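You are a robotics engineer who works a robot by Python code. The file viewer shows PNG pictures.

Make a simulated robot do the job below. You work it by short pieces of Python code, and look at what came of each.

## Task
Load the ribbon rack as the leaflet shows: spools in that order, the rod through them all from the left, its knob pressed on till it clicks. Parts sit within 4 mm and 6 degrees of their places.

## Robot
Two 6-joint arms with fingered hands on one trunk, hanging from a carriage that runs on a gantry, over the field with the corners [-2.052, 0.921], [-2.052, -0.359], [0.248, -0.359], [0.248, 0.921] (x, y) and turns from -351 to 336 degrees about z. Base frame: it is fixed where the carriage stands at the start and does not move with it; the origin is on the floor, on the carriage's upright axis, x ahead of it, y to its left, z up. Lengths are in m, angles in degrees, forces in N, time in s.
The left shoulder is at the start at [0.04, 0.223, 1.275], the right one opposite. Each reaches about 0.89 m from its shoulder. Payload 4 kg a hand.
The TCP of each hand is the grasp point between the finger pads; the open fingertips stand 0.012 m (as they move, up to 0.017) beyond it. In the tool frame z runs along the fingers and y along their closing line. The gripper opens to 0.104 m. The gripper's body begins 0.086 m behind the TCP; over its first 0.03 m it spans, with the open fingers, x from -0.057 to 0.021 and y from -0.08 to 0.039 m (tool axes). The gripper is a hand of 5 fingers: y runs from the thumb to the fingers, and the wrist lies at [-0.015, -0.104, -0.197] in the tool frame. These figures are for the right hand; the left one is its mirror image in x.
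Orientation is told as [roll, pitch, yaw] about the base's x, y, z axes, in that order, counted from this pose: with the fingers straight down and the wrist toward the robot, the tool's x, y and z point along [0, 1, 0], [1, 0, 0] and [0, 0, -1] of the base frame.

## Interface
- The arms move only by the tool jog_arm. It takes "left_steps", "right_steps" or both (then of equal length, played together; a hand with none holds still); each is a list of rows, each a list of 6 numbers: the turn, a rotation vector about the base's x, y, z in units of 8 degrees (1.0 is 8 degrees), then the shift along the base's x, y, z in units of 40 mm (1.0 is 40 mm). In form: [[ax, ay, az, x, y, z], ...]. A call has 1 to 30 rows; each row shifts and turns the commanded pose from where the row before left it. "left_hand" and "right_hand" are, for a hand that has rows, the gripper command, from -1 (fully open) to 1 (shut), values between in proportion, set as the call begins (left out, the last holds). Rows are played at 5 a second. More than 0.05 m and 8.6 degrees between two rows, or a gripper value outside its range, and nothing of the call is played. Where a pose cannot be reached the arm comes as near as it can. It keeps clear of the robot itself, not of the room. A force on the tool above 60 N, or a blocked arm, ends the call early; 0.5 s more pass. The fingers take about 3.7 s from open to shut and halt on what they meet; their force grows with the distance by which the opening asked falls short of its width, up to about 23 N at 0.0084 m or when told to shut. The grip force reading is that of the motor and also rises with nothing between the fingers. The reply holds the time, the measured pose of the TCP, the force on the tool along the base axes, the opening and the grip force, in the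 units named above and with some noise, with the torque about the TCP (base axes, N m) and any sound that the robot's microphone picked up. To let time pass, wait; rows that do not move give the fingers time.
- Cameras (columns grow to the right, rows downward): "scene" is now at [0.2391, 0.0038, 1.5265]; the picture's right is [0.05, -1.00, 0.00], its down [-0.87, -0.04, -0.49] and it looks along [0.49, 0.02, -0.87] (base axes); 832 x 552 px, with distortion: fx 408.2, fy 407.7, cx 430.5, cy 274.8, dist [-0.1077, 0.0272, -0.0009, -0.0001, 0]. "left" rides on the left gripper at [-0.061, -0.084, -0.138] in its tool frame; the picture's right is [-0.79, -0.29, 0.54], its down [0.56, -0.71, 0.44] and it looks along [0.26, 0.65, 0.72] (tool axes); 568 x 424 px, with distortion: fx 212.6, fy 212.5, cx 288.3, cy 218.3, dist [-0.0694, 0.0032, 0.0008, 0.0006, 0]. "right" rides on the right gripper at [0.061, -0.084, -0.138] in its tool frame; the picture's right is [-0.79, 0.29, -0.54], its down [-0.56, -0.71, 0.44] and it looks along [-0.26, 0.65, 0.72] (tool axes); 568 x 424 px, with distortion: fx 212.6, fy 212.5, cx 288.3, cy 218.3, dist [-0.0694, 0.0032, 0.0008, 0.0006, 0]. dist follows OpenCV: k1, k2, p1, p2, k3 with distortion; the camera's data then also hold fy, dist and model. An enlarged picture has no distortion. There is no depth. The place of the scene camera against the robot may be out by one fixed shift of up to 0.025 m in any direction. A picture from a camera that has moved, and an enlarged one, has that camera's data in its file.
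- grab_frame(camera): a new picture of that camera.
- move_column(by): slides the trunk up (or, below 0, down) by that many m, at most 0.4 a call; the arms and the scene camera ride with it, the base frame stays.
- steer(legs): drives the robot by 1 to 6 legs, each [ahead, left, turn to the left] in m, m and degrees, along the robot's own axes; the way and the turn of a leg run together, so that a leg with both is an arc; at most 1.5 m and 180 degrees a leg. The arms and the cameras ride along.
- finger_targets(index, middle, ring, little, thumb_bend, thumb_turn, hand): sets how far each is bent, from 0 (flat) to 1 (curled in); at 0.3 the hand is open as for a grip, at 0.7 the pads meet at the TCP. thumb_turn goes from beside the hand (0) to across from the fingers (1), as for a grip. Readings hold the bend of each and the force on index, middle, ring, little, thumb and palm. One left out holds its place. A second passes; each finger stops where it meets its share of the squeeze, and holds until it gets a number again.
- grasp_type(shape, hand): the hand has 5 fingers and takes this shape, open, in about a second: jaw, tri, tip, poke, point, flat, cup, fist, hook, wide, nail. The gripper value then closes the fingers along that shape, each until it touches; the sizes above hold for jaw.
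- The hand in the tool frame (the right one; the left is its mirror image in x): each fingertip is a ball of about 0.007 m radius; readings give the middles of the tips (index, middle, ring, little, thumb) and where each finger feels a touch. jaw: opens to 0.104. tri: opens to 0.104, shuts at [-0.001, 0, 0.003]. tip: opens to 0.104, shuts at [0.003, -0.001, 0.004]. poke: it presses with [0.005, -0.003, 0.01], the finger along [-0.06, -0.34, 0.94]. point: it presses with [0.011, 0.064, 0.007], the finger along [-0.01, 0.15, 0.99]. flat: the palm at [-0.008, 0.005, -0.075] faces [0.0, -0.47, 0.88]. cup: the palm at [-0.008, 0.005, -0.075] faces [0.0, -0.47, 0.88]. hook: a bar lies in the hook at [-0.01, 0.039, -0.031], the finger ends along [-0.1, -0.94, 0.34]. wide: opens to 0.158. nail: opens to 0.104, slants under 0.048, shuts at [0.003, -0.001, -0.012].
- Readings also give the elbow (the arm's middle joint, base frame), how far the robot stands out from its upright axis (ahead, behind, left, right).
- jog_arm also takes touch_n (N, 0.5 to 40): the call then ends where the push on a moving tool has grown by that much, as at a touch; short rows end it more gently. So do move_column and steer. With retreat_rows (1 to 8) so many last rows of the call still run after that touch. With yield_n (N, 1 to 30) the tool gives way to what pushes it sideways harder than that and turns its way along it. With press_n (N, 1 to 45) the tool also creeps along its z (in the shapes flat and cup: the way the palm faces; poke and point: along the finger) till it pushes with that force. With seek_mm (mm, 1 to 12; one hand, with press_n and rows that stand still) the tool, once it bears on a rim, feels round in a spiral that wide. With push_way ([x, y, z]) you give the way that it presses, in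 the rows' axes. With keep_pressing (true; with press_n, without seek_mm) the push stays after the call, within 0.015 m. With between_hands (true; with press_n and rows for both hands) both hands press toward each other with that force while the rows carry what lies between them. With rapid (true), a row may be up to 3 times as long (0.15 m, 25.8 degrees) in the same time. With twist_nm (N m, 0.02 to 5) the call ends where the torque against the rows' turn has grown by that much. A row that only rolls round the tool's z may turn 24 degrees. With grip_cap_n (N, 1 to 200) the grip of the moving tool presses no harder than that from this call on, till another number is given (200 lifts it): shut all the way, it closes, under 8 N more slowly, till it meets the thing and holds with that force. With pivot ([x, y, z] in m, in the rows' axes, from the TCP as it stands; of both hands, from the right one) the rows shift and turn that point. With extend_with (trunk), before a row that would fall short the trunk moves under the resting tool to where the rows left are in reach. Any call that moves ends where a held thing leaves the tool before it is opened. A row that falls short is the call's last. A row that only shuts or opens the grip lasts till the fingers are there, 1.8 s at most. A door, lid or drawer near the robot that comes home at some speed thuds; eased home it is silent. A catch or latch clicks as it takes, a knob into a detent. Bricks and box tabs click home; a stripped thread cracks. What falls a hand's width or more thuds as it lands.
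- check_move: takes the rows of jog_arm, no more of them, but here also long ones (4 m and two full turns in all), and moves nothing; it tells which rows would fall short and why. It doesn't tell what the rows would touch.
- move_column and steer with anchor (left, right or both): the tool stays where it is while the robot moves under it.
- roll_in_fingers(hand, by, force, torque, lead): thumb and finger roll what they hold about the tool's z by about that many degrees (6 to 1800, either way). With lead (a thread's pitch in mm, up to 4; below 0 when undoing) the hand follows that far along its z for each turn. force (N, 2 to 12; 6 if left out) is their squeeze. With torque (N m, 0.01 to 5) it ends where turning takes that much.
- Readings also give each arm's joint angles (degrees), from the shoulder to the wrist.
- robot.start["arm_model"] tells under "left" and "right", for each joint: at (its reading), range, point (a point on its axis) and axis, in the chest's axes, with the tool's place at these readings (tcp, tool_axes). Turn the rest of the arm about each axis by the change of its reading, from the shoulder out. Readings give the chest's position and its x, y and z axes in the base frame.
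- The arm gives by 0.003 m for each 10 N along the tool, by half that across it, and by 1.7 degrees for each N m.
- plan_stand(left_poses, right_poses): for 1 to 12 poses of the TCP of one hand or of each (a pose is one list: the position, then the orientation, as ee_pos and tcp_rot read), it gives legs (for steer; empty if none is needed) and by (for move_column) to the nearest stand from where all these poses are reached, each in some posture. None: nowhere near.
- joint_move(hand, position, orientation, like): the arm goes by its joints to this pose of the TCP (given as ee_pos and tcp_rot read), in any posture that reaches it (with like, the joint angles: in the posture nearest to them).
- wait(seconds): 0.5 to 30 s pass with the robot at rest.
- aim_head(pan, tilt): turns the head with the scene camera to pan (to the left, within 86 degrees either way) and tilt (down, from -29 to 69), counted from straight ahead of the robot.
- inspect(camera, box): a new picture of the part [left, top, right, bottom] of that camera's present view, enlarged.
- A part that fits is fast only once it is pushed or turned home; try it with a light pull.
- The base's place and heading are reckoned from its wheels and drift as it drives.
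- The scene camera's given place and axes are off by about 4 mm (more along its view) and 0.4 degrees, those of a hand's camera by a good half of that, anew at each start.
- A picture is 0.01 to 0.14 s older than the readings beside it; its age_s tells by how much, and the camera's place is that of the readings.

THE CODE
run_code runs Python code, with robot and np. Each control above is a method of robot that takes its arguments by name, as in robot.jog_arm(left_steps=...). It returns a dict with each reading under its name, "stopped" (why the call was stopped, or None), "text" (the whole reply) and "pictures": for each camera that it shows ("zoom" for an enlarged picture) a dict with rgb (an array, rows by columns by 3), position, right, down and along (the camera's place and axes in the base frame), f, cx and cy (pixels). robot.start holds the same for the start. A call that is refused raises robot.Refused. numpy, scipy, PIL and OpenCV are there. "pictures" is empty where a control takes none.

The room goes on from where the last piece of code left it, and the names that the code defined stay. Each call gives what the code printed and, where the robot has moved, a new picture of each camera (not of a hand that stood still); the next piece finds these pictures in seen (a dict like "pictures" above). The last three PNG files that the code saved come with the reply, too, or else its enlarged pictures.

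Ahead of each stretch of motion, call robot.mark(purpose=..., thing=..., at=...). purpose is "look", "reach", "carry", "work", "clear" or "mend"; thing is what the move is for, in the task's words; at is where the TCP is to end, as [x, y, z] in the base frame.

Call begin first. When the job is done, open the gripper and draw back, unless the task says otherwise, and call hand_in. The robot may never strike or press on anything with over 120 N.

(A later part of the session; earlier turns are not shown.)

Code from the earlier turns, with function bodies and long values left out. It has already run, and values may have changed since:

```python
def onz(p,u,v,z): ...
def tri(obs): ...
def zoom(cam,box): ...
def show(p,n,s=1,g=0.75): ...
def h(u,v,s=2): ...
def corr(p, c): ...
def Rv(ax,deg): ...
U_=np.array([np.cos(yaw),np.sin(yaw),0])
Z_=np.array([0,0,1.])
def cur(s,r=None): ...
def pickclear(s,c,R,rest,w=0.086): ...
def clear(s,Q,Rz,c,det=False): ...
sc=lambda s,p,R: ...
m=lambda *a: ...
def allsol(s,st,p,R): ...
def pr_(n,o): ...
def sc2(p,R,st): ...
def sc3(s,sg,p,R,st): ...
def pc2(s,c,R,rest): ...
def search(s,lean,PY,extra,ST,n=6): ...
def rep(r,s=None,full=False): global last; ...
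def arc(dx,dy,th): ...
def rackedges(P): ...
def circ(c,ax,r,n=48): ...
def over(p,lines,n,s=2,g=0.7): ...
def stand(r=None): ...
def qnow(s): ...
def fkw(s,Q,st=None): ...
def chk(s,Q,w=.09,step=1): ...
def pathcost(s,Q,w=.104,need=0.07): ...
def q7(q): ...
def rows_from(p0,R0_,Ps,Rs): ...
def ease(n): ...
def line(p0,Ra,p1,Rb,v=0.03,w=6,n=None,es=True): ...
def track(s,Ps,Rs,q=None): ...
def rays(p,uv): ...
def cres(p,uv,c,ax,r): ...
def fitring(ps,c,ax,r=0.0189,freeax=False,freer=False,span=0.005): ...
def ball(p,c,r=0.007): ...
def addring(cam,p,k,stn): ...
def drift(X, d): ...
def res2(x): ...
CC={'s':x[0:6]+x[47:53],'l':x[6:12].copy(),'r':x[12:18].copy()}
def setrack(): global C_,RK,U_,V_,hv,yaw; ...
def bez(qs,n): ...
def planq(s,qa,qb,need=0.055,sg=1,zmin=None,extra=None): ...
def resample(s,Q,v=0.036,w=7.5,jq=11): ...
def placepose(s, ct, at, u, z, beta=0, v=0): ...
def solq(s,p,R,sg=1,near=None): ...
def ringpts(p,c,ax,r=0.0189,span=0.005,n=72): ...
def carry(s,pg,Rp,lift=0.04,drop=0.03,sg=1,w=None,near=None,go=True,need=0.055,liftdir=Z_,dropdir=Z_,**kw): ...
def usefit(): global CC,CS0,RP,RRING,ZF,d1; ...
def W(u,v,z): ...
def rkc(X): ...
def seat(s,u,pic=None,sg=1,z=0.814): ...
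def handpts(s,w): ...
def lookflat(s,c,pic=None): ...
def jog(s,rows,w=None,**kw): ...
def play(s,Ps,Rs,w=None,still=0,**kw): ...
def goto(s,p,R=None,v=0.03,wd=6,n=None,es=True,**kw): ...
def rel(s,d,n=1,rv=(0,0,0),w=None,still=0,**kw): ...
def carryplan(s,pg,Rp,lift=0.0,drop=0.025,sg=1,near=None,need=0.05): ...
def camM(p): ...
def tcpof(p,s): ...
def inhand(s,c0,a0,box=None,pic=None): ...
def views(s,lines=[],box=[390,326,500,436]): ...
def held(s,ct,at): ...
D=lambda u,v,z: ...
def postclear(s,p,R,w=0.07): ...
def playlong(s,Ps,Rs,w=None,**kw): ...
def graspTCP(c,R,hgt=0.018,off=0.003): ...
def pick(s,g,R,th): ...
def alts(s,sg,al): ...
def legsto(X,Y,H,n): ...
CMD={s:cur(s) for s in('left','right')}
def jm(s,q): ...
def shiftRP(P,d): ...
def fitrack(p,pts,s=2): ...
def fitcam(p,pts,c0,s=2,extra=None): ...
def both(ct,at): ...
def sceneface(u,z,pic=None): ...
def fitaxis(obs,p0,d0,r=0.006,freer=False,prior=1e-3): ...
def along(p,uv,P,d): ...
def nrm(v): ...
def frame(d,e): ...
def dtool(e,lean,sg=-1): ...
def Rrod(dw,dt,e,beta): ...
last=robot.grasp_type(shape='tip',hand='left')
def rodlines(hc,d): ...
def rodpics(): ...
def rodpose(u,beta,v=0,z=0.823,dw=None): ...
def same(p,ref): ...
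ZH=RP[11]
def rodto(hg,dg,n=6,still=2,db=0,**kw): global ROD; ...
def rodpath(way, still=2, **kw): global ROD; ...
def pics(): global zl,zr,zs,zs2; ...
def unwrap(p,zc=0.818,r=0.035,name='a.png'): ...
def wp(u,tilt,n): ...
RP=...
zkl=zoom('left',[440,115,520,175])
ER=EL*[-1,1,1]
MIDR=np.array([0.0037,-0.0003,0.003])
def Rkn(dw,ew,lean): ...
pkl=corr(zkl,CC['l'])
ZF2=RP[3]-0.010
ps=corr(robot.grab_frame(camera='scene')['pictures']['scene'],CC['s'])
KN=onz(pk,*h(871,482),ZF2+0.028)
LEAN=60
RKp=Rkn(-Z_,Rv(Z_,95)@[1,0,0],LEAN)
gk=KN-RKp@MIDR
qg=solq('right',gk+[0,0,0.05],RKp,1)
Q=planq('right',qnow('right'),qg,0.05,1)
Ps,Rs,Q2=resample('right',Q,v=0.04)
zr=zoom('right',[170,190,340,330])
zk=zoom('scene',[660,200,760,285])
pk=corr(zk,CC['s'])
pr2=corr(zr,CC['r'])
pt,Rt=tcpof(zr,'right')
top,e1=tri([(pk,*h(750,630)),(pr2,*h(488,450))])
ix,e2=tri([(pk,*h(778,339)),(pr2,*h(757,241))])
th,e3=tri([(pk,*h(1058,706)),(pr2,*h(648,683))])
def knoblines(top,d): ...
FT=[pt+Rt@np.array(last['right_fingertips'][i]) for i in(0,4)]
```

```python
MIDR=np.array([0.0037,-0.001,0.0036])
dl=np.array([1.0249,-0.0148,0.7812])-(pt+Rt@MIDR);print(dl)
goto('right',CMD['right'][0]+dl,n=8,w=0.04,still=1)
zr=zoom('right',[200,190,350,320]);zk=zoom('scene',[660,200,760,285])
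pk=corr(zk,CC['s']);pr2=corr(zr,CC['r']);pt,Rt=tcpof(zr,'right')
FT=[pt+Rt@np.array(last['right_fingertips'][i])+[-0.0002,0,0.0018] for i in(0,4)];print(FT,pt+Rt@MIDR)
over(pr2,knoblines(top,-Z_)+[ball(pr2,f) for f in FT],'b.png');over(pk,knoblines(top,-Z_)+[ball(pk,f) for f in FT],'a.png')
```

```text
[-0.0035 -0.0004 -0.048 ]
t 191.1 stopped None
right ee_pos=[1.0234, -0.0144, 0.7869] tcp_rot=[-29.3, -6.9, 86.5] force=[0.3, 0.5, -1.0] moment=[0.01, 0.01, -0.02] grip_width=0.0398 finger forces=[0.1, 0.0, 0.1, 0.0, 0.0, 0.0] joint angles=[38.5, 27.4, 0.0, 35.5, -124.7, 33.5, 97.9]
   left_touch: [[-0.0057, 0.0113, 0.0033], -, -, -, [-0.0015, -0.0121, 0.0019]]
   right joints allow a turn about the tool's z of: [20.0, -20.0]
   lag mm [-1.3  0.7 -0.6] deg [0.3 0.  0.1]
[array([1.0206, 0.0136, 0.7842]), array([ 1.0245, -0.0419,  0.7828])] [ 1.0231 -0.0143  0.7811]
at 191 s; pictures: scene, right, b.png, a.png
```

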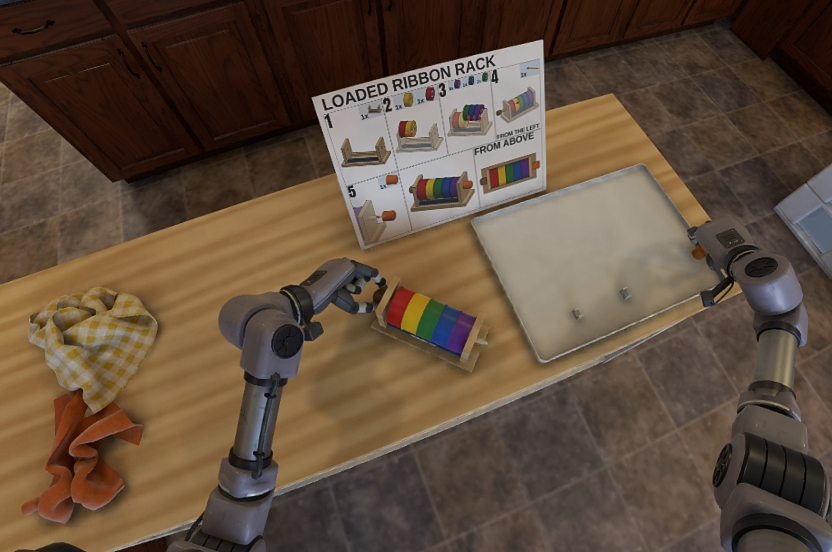

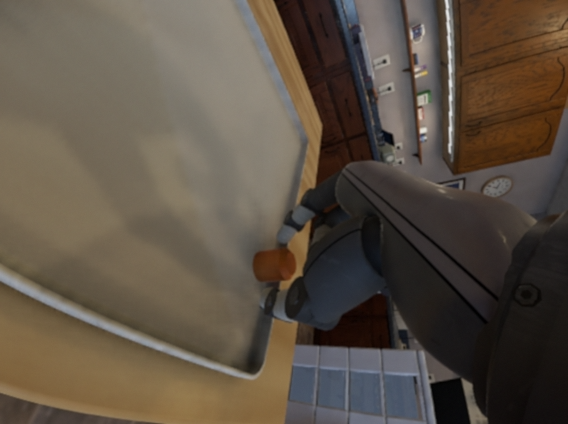

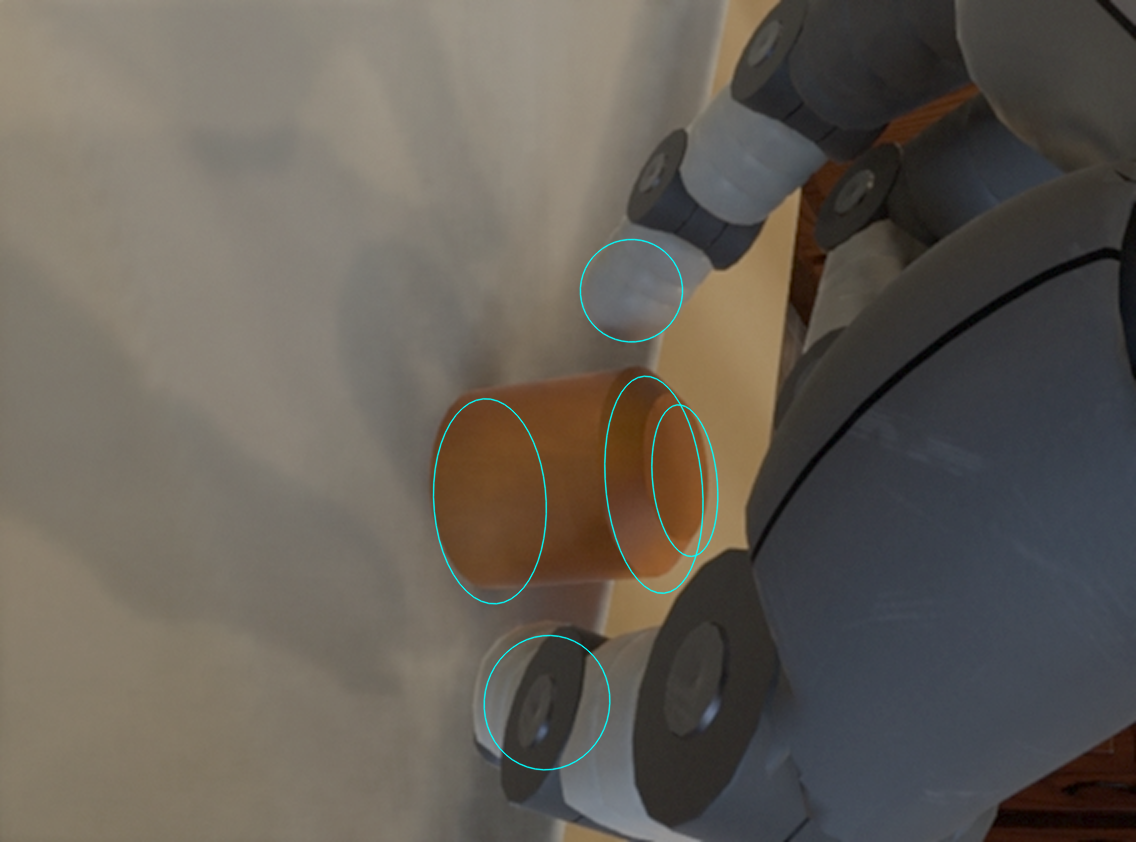

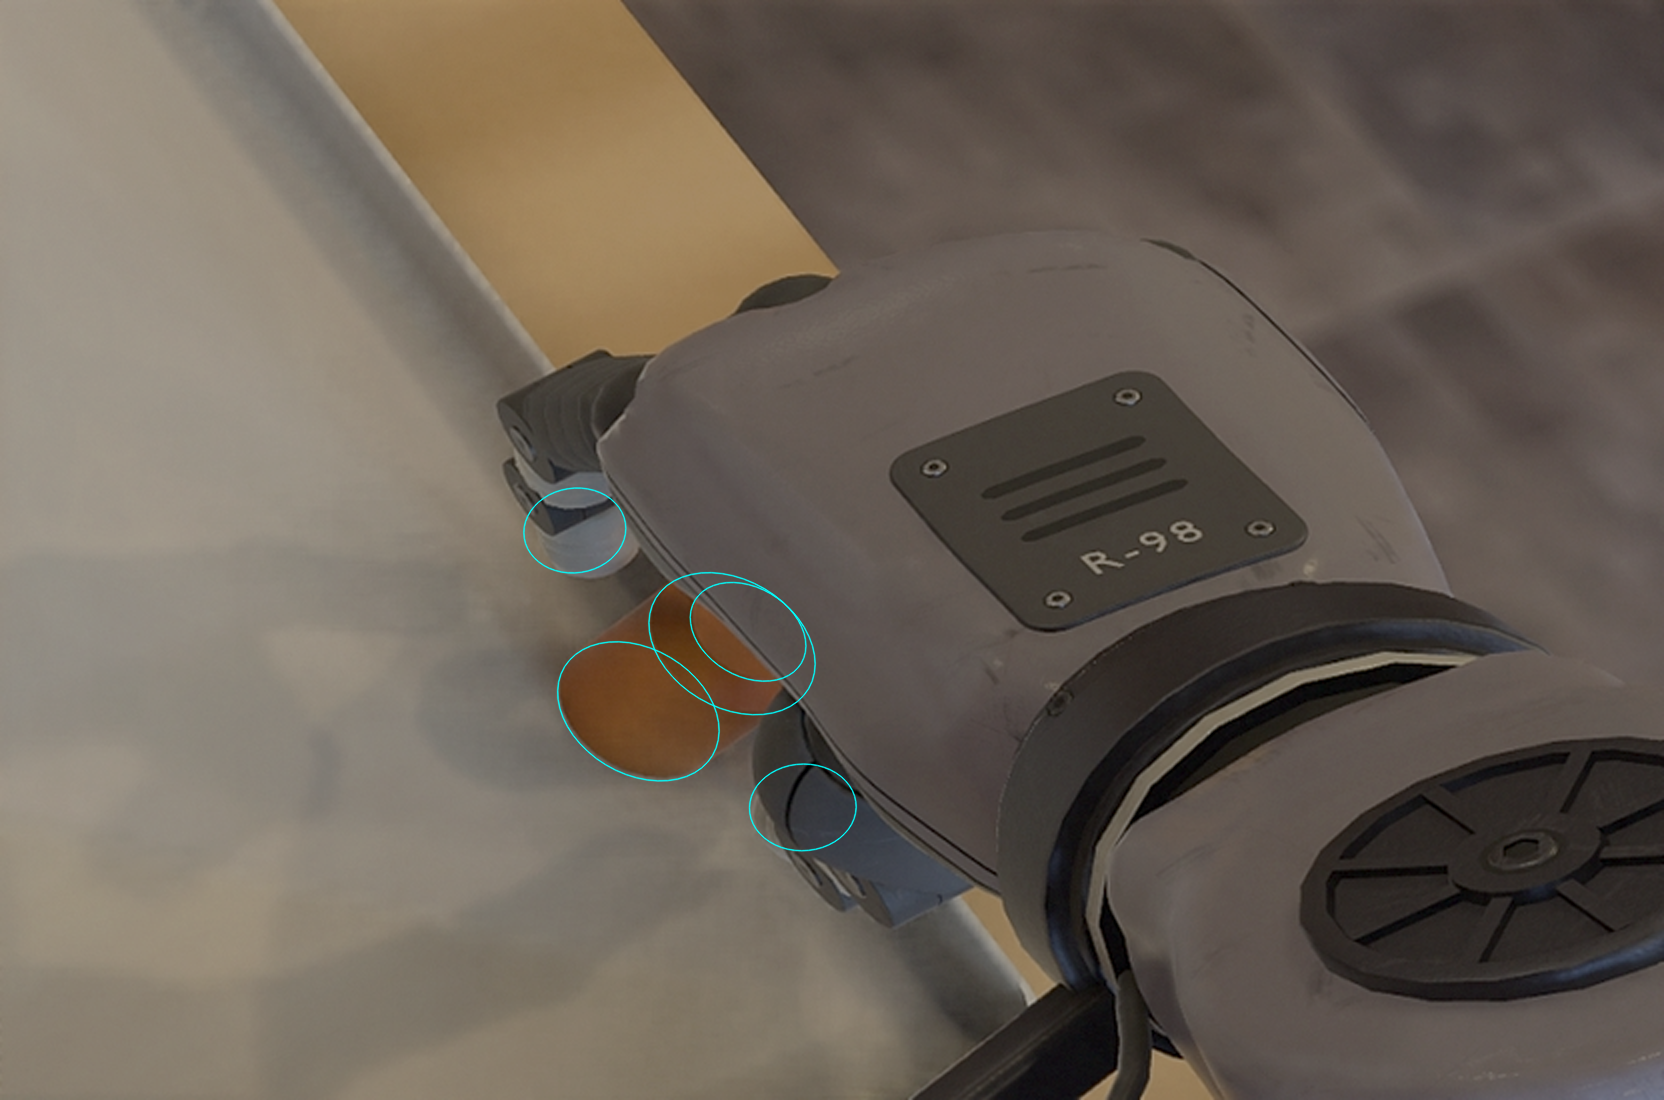

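```python
rel('right',[0,0,0],n=1,w=0,still=2,grip_cap_n=16)
print(last['right_fingertips'])
kb0=zoom('right',[220,210,330,315]);show(kb0,'b.png',2)
```

```text
t 193.2 stopped None
right ee_pos=[1.0233, -0.0147, 0.7866] tcp_rot=[-29.3, -6.8, 86.5] force=[-0.3, -0.8, 0.3] moment=[0.0, 0.01, 0.02] grip_width=0.0183 finger forces=[0.1, 0.0, 0.0, 0.0, 0.0, 0.0] joint angles=[38.4, 27.4, 0.0, 35.6, -124.8, 33.5, 97.9]
   left_mean force: [-0.93, 1.23, 0.02]
   left_touch: [[-0.0055, 0.0118, 0.0031], -, -, -, [-0.0005, -0.0124, 0.003]]
   right_mean force: [-0.44, 0.01, 0.07]
   right joints allow a turn about the tool's z of: [20.0, -20.0]
   lag mm [-1.4  0.4 -0.9] deg [0.2 0.  0.1]
[[0.0056, 0.0048, -0.0002], [-0.0094, -0.003, -0.0565], [-0.0274, -0.0066, -0.0644], [-0.0433, -0.0083, -0.0692], [0.0009, -0.006, -0.0001]]
at 193 s; pictures: scene, right, b.png
```

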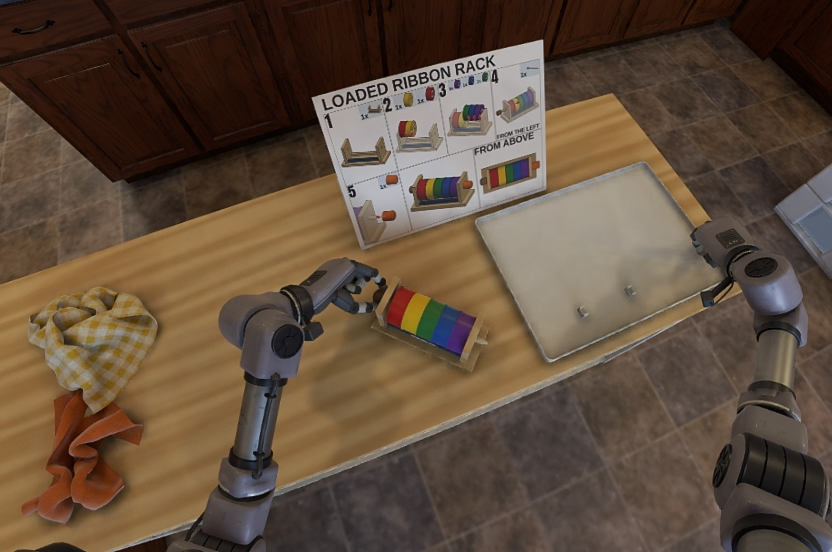

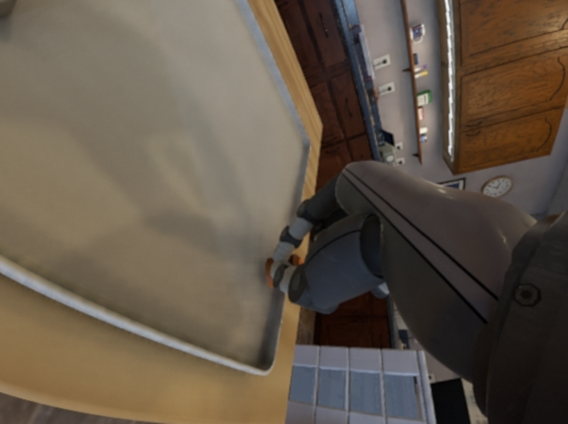

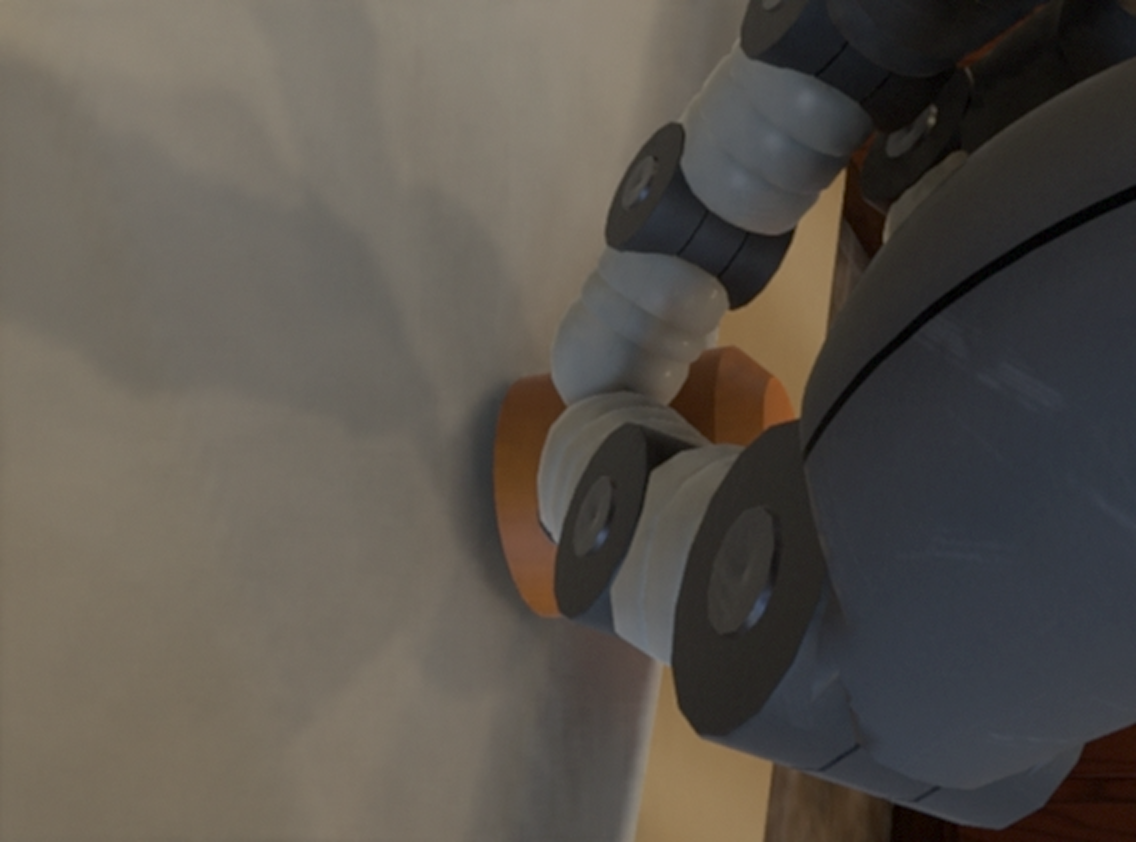

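```python
zkl2=zoom('left',[440,110,530,177]);show(zkl2,'a.png',2)
zr=zoom('right',[150,130,400,400]);show(zr,'b.png',2)
print(last['text'])
ps=corr(seen['scene'],CC['s'])
for a_,b_ in(((577,314),(583,312)),((625,294),(630,290)),((540,361),(546,361)),((471,218),(475,218))):print(onz(ps,*b_,0.775)-onz(ps,*a_,0.775))
ET=nrm(np.array([-0.04,1,0.03]))
def Rkn(dw,ew,lean,E=None):
    E=ET if E is None else E;return frame(np.array(dw,float),np.array(ew,float))@frame(dtool(E,lean,1),E).T
KN2=np.array([1.04,-0.014,0.781]);MT=np.array([-0.0005,-0.001,0.004])
for lean in(65,70,75,80,90):
    for hd in(60,75,90,105):
        R=Rkn(-Z_,Rv(Z_,hd)@[1,0,0],lean);pr_(('pick',lean,hd),allsol('right',stand(),KN2-R@MT,R))
    for b in(-15,-30,-45):
        R=Rkn(-U_,D(0,np.cos(np.radians(b)),np.sin(np.radians(b))),lean)
        for u in(0.10,):pr_(('press',lean,b,u),[a for a in allsol('right',stand(),W(u,0,ZH)-R@MT,R)])
```

```text
time: 193.2
left_ee_pos: [0.373, 0.12, 0.8216]
left_tcp_rot: [-37.1, -10.0, 54.2]
left_force: [-2.4, 1.7, -0.6]
left_mean force: [-0.93, 1.23, 0.02]
left_moment: [0.01, 0.01, -0.01]
left_grip_width: 0.0174
left_gripper_force: 16.1
left_shape: tip
left_bend: [0.64, 1.0, 1.0, 1.0, 0.64, 1.0]
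left_finger forces: [15.5, 0.1, 0.0, 0.0, 15.2, 0.0]
left_fingertips: [[-0.0078, 0.0141, 0.0045], [0.01, -0.0021, -0.0588], [0.0273, -0.0037, -0.065], [0.0429, -0.0075, -0.0701], [0.0007, -0.0166, 0.0029]]
left_touch: [[-0.0055, 0.0118, 0.0031], -, -, -, [-0.0005, -0.0124, 0.003]]
left_joint angles: [-9.1, 1.8, 0.0, 122.4, 35.0, -64.4, 8.1]
left_elbow: [0.0636, -0.192, 0.8837]
right_ee_pos: [1.0233, -0.0147, 0.7866]
right_tcp_rot: [-29.3, -6.8, 86.5]
right_force: [-0.3, -0.8, 0.3]
right_mean force: [-0.44, 0.01, 0.07]
right_moment: [0.0, 0.01, 0.02]
right_grip_width: 0.0183
right_gripper_force: 9.0
right_shape: tip
right_bend: [0.72, 1.0, 1.0, 1.0, 0.63, 1.0]
right_finger forces: [0.1, 0.0, 0.0, 0.0, 0.0, 0.0]
right_fingertips: [[0.0056, 0.0048, -0.0002], [-0.0094, -0.003, -0.0565], [-0.0274, -0.0066, -0.0644], [-0.0433, -0.0083, -0.0692], [0.0009, -0.006, -0.0001]]
right_joint angles: [38.4, 27.4, 0.0, 35.6, -124.8, 33.5, 97.9]
right_elbow: [0.7049, -0.3358, 1.0108]
right joints allow a turn about the tool's z of: [20.0, -20.0]
trunk travel left (down, up): [-0.403, 0.397]
robot x, y, heading: [0.2432, -0.339, 56.1]
stands out: [0.728, 0.094, 0.335, 0.562]
chest position: [0.2446, -0.3348, 1.2301]
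chest axes: [[0.5571, 0.8305, 0.0001], [-0.8305, 0.5571, 0.0002], [0.0001, -0.0002, 1.0]]
head pan, tilt: [11.9, 65.9]
[ 0.0128 -0.0009  0.    ]
[0.0142 0.0034 0.    ]
[ 0.0101 -0.0041  0.    ]
[ 0.0077 -0.003   0.    ]
   ('pick', 65, 60) [49, 13, 32, -4, -38, -19] m24 c107
   ('pick', 65, 75) [47, 16, 37, 17, -42, -46] m27 c107 | [49, 26, 23, -141, 35, 112] m21 c107
   ('pick', 65, 90) [50, 20, 33, 36, -46, -72] m31 c107
   ('pick', 65, 105) 
   ('press', 65, -15, 0.1) [-16, 7, 107, -123, 48, -155] m17 c82
   ('press', 65, -30, 0.1) [-11, 9, 107, -128, 61, -137] m20 c88
   ('press', 65, -45, 0.1) [-5, 10, 104, -128, 73, -124] m21 c92
   ('pick', 70, 60) [51, 14, 30, 4, -40, -23] m25 c109 | [52, 25, 22, -157, 36, 139] m7 c109
   ('pick', 70, 75) [51, 18, 31, 23, -43, -49] m29 c109 | [57, 26, 8, -133, 33, 102] m6 c109
   ('pick', 70, 90) 
   ('pick', 70, 105) 
   ('press', 70, -15, 0.1) [-17, 6, 104, -116, 44, -161] m11 c73
   ('press', 70, -30, 0.1) [-13, 9, 105, -123, 56, -139] m20 c80
   ('press', 70, -45, 0.1) [-9, -10, 121, 34, -85, 62] m1 c85 | [-8, 10, 104, -125, 68, -124] m21 c85
   ('pick', 75, 60) [54, 16, 26, 12, -40, -27] m24 c111 | [58, 26, 9, -147, 32, 129] m7 c111
   ('pick', 75, 75) 
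   ('pick', 75, 90) 
   ('pick', 75, 105) 
   ('press', 75, -15, 0.1) [-19, -10, 121, 47, -56, 31] m1 c64 | [-18, 4, 101, -108, 42, -167] m5 c64
   ('press', 75, -30, 0.1) [-15, -10, 122, 39, -68, 48] m1 c72 | [-14, 8, 103, -118, 51, -142] m19 c72
   ('press', 75, -45, 0.1) [-11, -10, 121, 37, -79, 64] m1 c78 | [-10, 10, 103, -122, 63, -124] m21 c78
   ('pick', 80, 60) 
   ('pick', 80, 75) 
   ('pick', 80, 90) 
   ('pick', 80, 105) 
   ('press', 80, -15, 0.1) [-20, -8, 120, 54, -52, 30] m3 c55
   ('press', 80, -30, 0.1) [-17, -9, 121, 44, -63, 49] m2 c64 | [-16, 6, 101, -113, 47, -146] m17 c64
   ('press', 80, -45, 0.1) [-13, -9, 121, 39, -74, 65] m2 c71 | [-12, 9, 103, -120, 58, -125] m20 c71
   ('pick', 90, 60) 
   ('pick', 90, 75) 
   ('pick', 90, 90) 
   ('pick', 90, 105) 
   ('press', 90, -15, 0.1) [-21, -5, 116, 69, -44, 25] m6 c39
   ('press', 90, -30, 0.1) [-20, -8, 119, 53, -53, 48] m3 c49 | [-19, 2, 97, -100, 41, -156] m13 c49
   ('press', 90, -45, 0.1) [-18, -10, 121, 44, -64, 66] m1 c59 | [-17, 6, 101, -113, 48, -129] m17 c59
at 193 s; pictures: a.png, b.png
```

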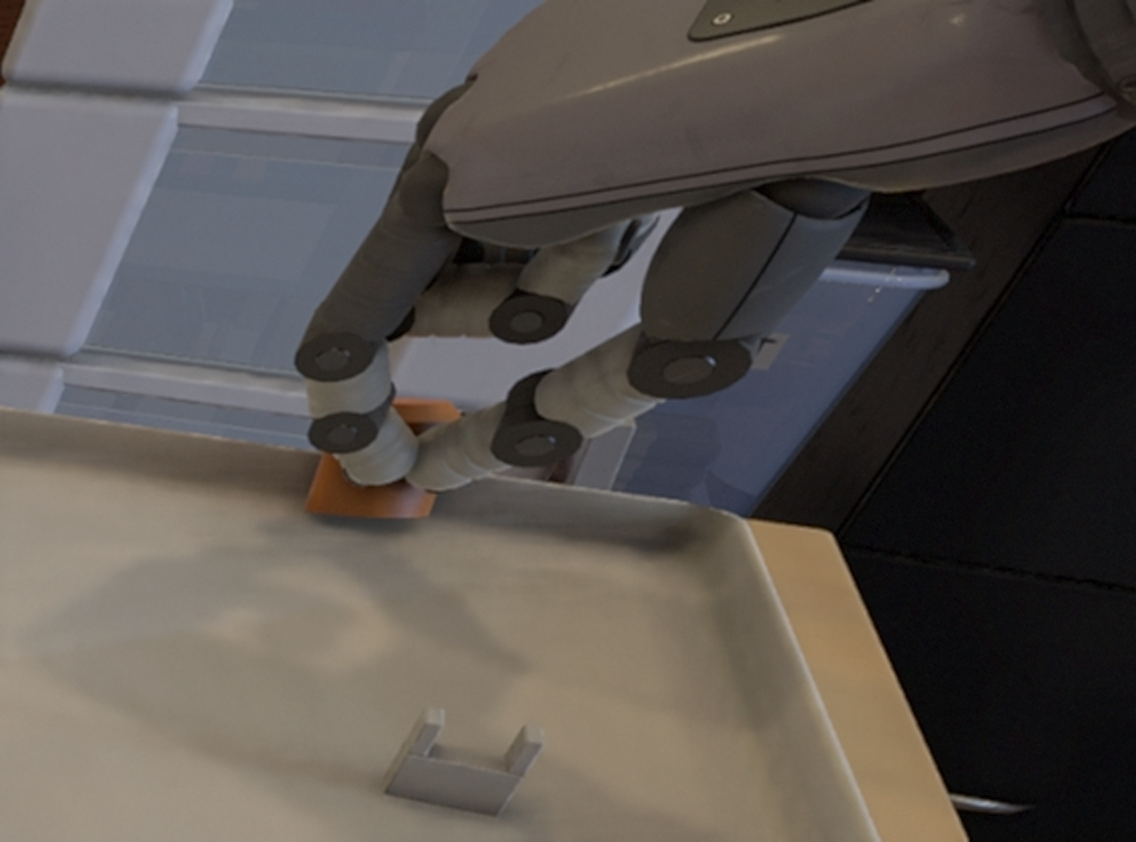

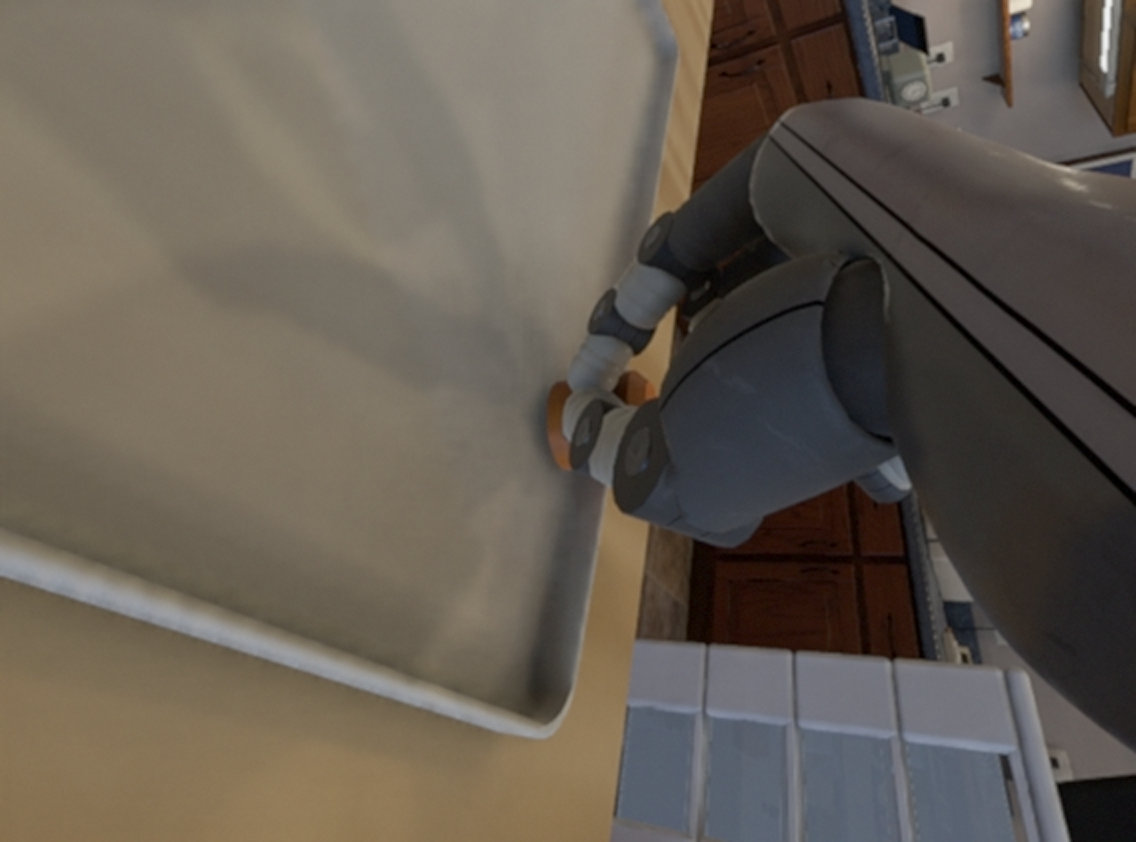

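```python
g_=robot.grab_frame(camera='right');print(g_['text'])
kb1=zoom('right',[240,230,320,300]);show(kb1,'b.png',2)
zkl3=zoom('left',[455,130,495,160]);show(zkl3,'a.png',2)
zk=zoom('scene',[660,200,760,300]);show(zk,'c.png',2)
```

```text
taken
at 193 s; pictures: b.png, a.png, c.png
```

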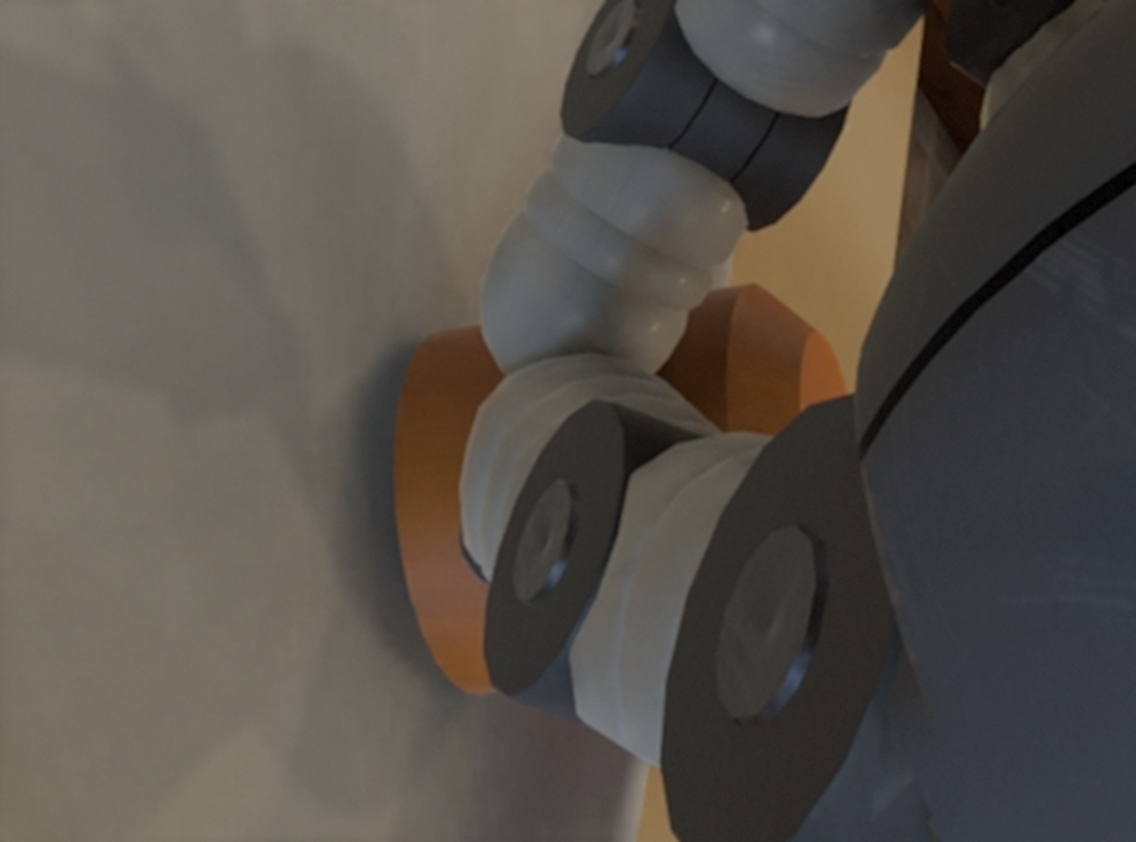

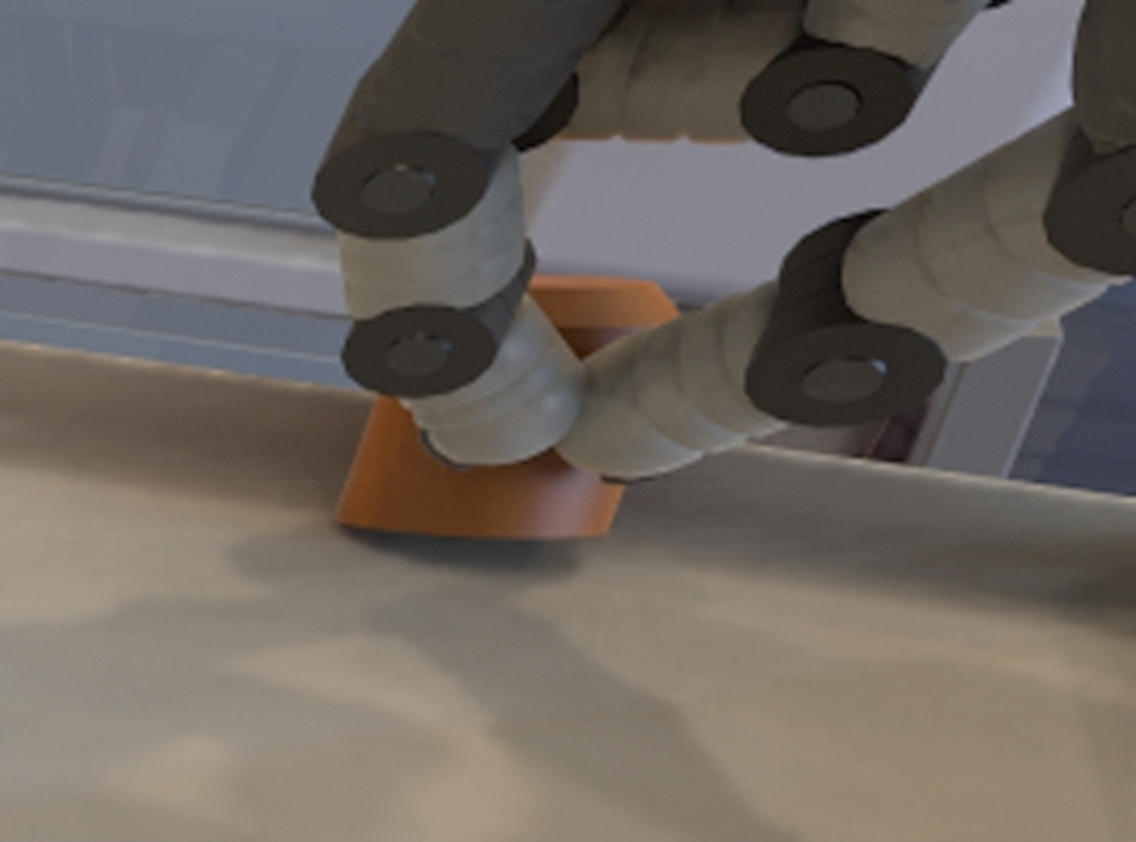

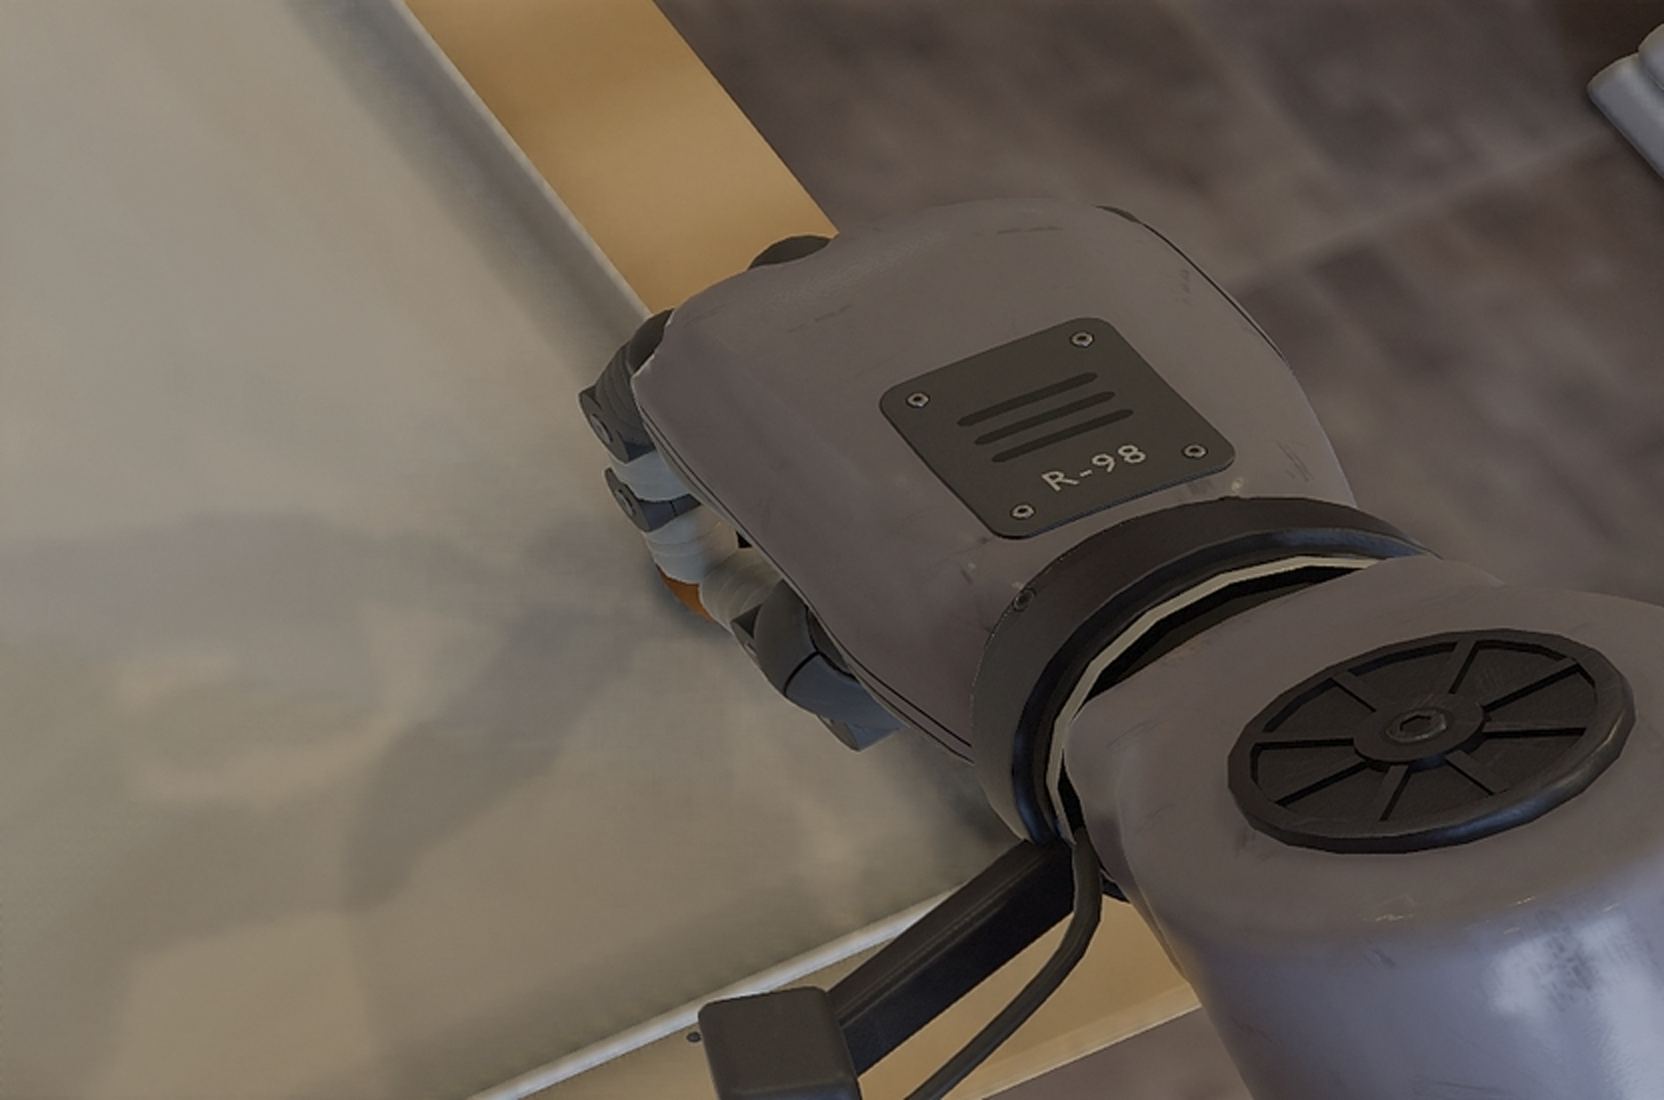

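```python
robot.mark(purpose='mend',thing='knob',at=[1.036,-0.014,0.786])
p0,Ra=CMD['right']
Ps=[p0+np.array(d_) for d_ in([-0.001,0,0.0003],[-0.002,0,0.001],[-0.003,0,0.003],[-0.004,0,0.008],[-0.004,0,0.017],[-0.002,0,0.028],[0.002,0,0.038],[0.006,0,0.044],[0.008,0,0.046])]
play('right',Ps,[Ra]*len(Ps),w=0.06)
rep(robot.grasp_type(shape='tri',hand='right'),'right')
print(last['right_fingertips'])
zr=zoom('right',[170,190,340,330]);show(zr,'b.png',2)
zk=zoom('scene',[660,200,760,285]);show(zk,'a.png',2)
zkl3=zoom('left',[440,110,530,177]);show(zkl3,'c.png',2)
```

```text
t 195.5 stopped None
right ee_pos=[1.0328, -0.0156, 0.8336] tcp_rot=[-29.3, -6.9, 86.5] force=[-0.9, -0.6, -0.3] moment=[-0.05, -0.02, 0.01] grip_width=0.0604 finger forces=[0.0, 0.1, 0.0, 0.0, 0.0, 0.0] joint angles=[39.3, 30.0, 0.0, 42.6, -129.9, 40.0, 105.9]
   left_touch: [[-0.0066, 0.0117, 0.003], -, -, -, [-0.0016, -0.0117, 0.0013]]
   right joints allow a turn about the tool's z of: [30.0, -30.0]
   lag mm [ 0.1 -0.5  0.1] deg [0.3 0.  0.1]
t 196.4 stopped None
right ee_pos=[1.0324, -0.0156, 0.8332] tcp_rot=[-29.3, -6.9, 86.5] force=[0.1, -0.1, -0.3] moment=[-0.01, 0.01, 0.02] grip_width=0.0967 finger forces=[0.0, 0.0, 0.0, 0.1, 0.0, 0.0] joint angles=[39.2, 30.0, 0.0, 42.6, -129.9, 40.0, 106.0]
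   left_touch: [[-0.0061, 0.0116, 0.0038], -, -, -, [-0.0015, -0.012, 0.002]]
[[0.0116, 0.058, 0.0028], [-0.0101, 0.0522, 0.0048], [-0.0262, -0.0066, -0.0562], [-0.0422, -0.0099, -0.0618], [0.0009, -0.0583, 0.0026]]
at 197 s; pictures: scene, right, b.png, a.png, c.png
```

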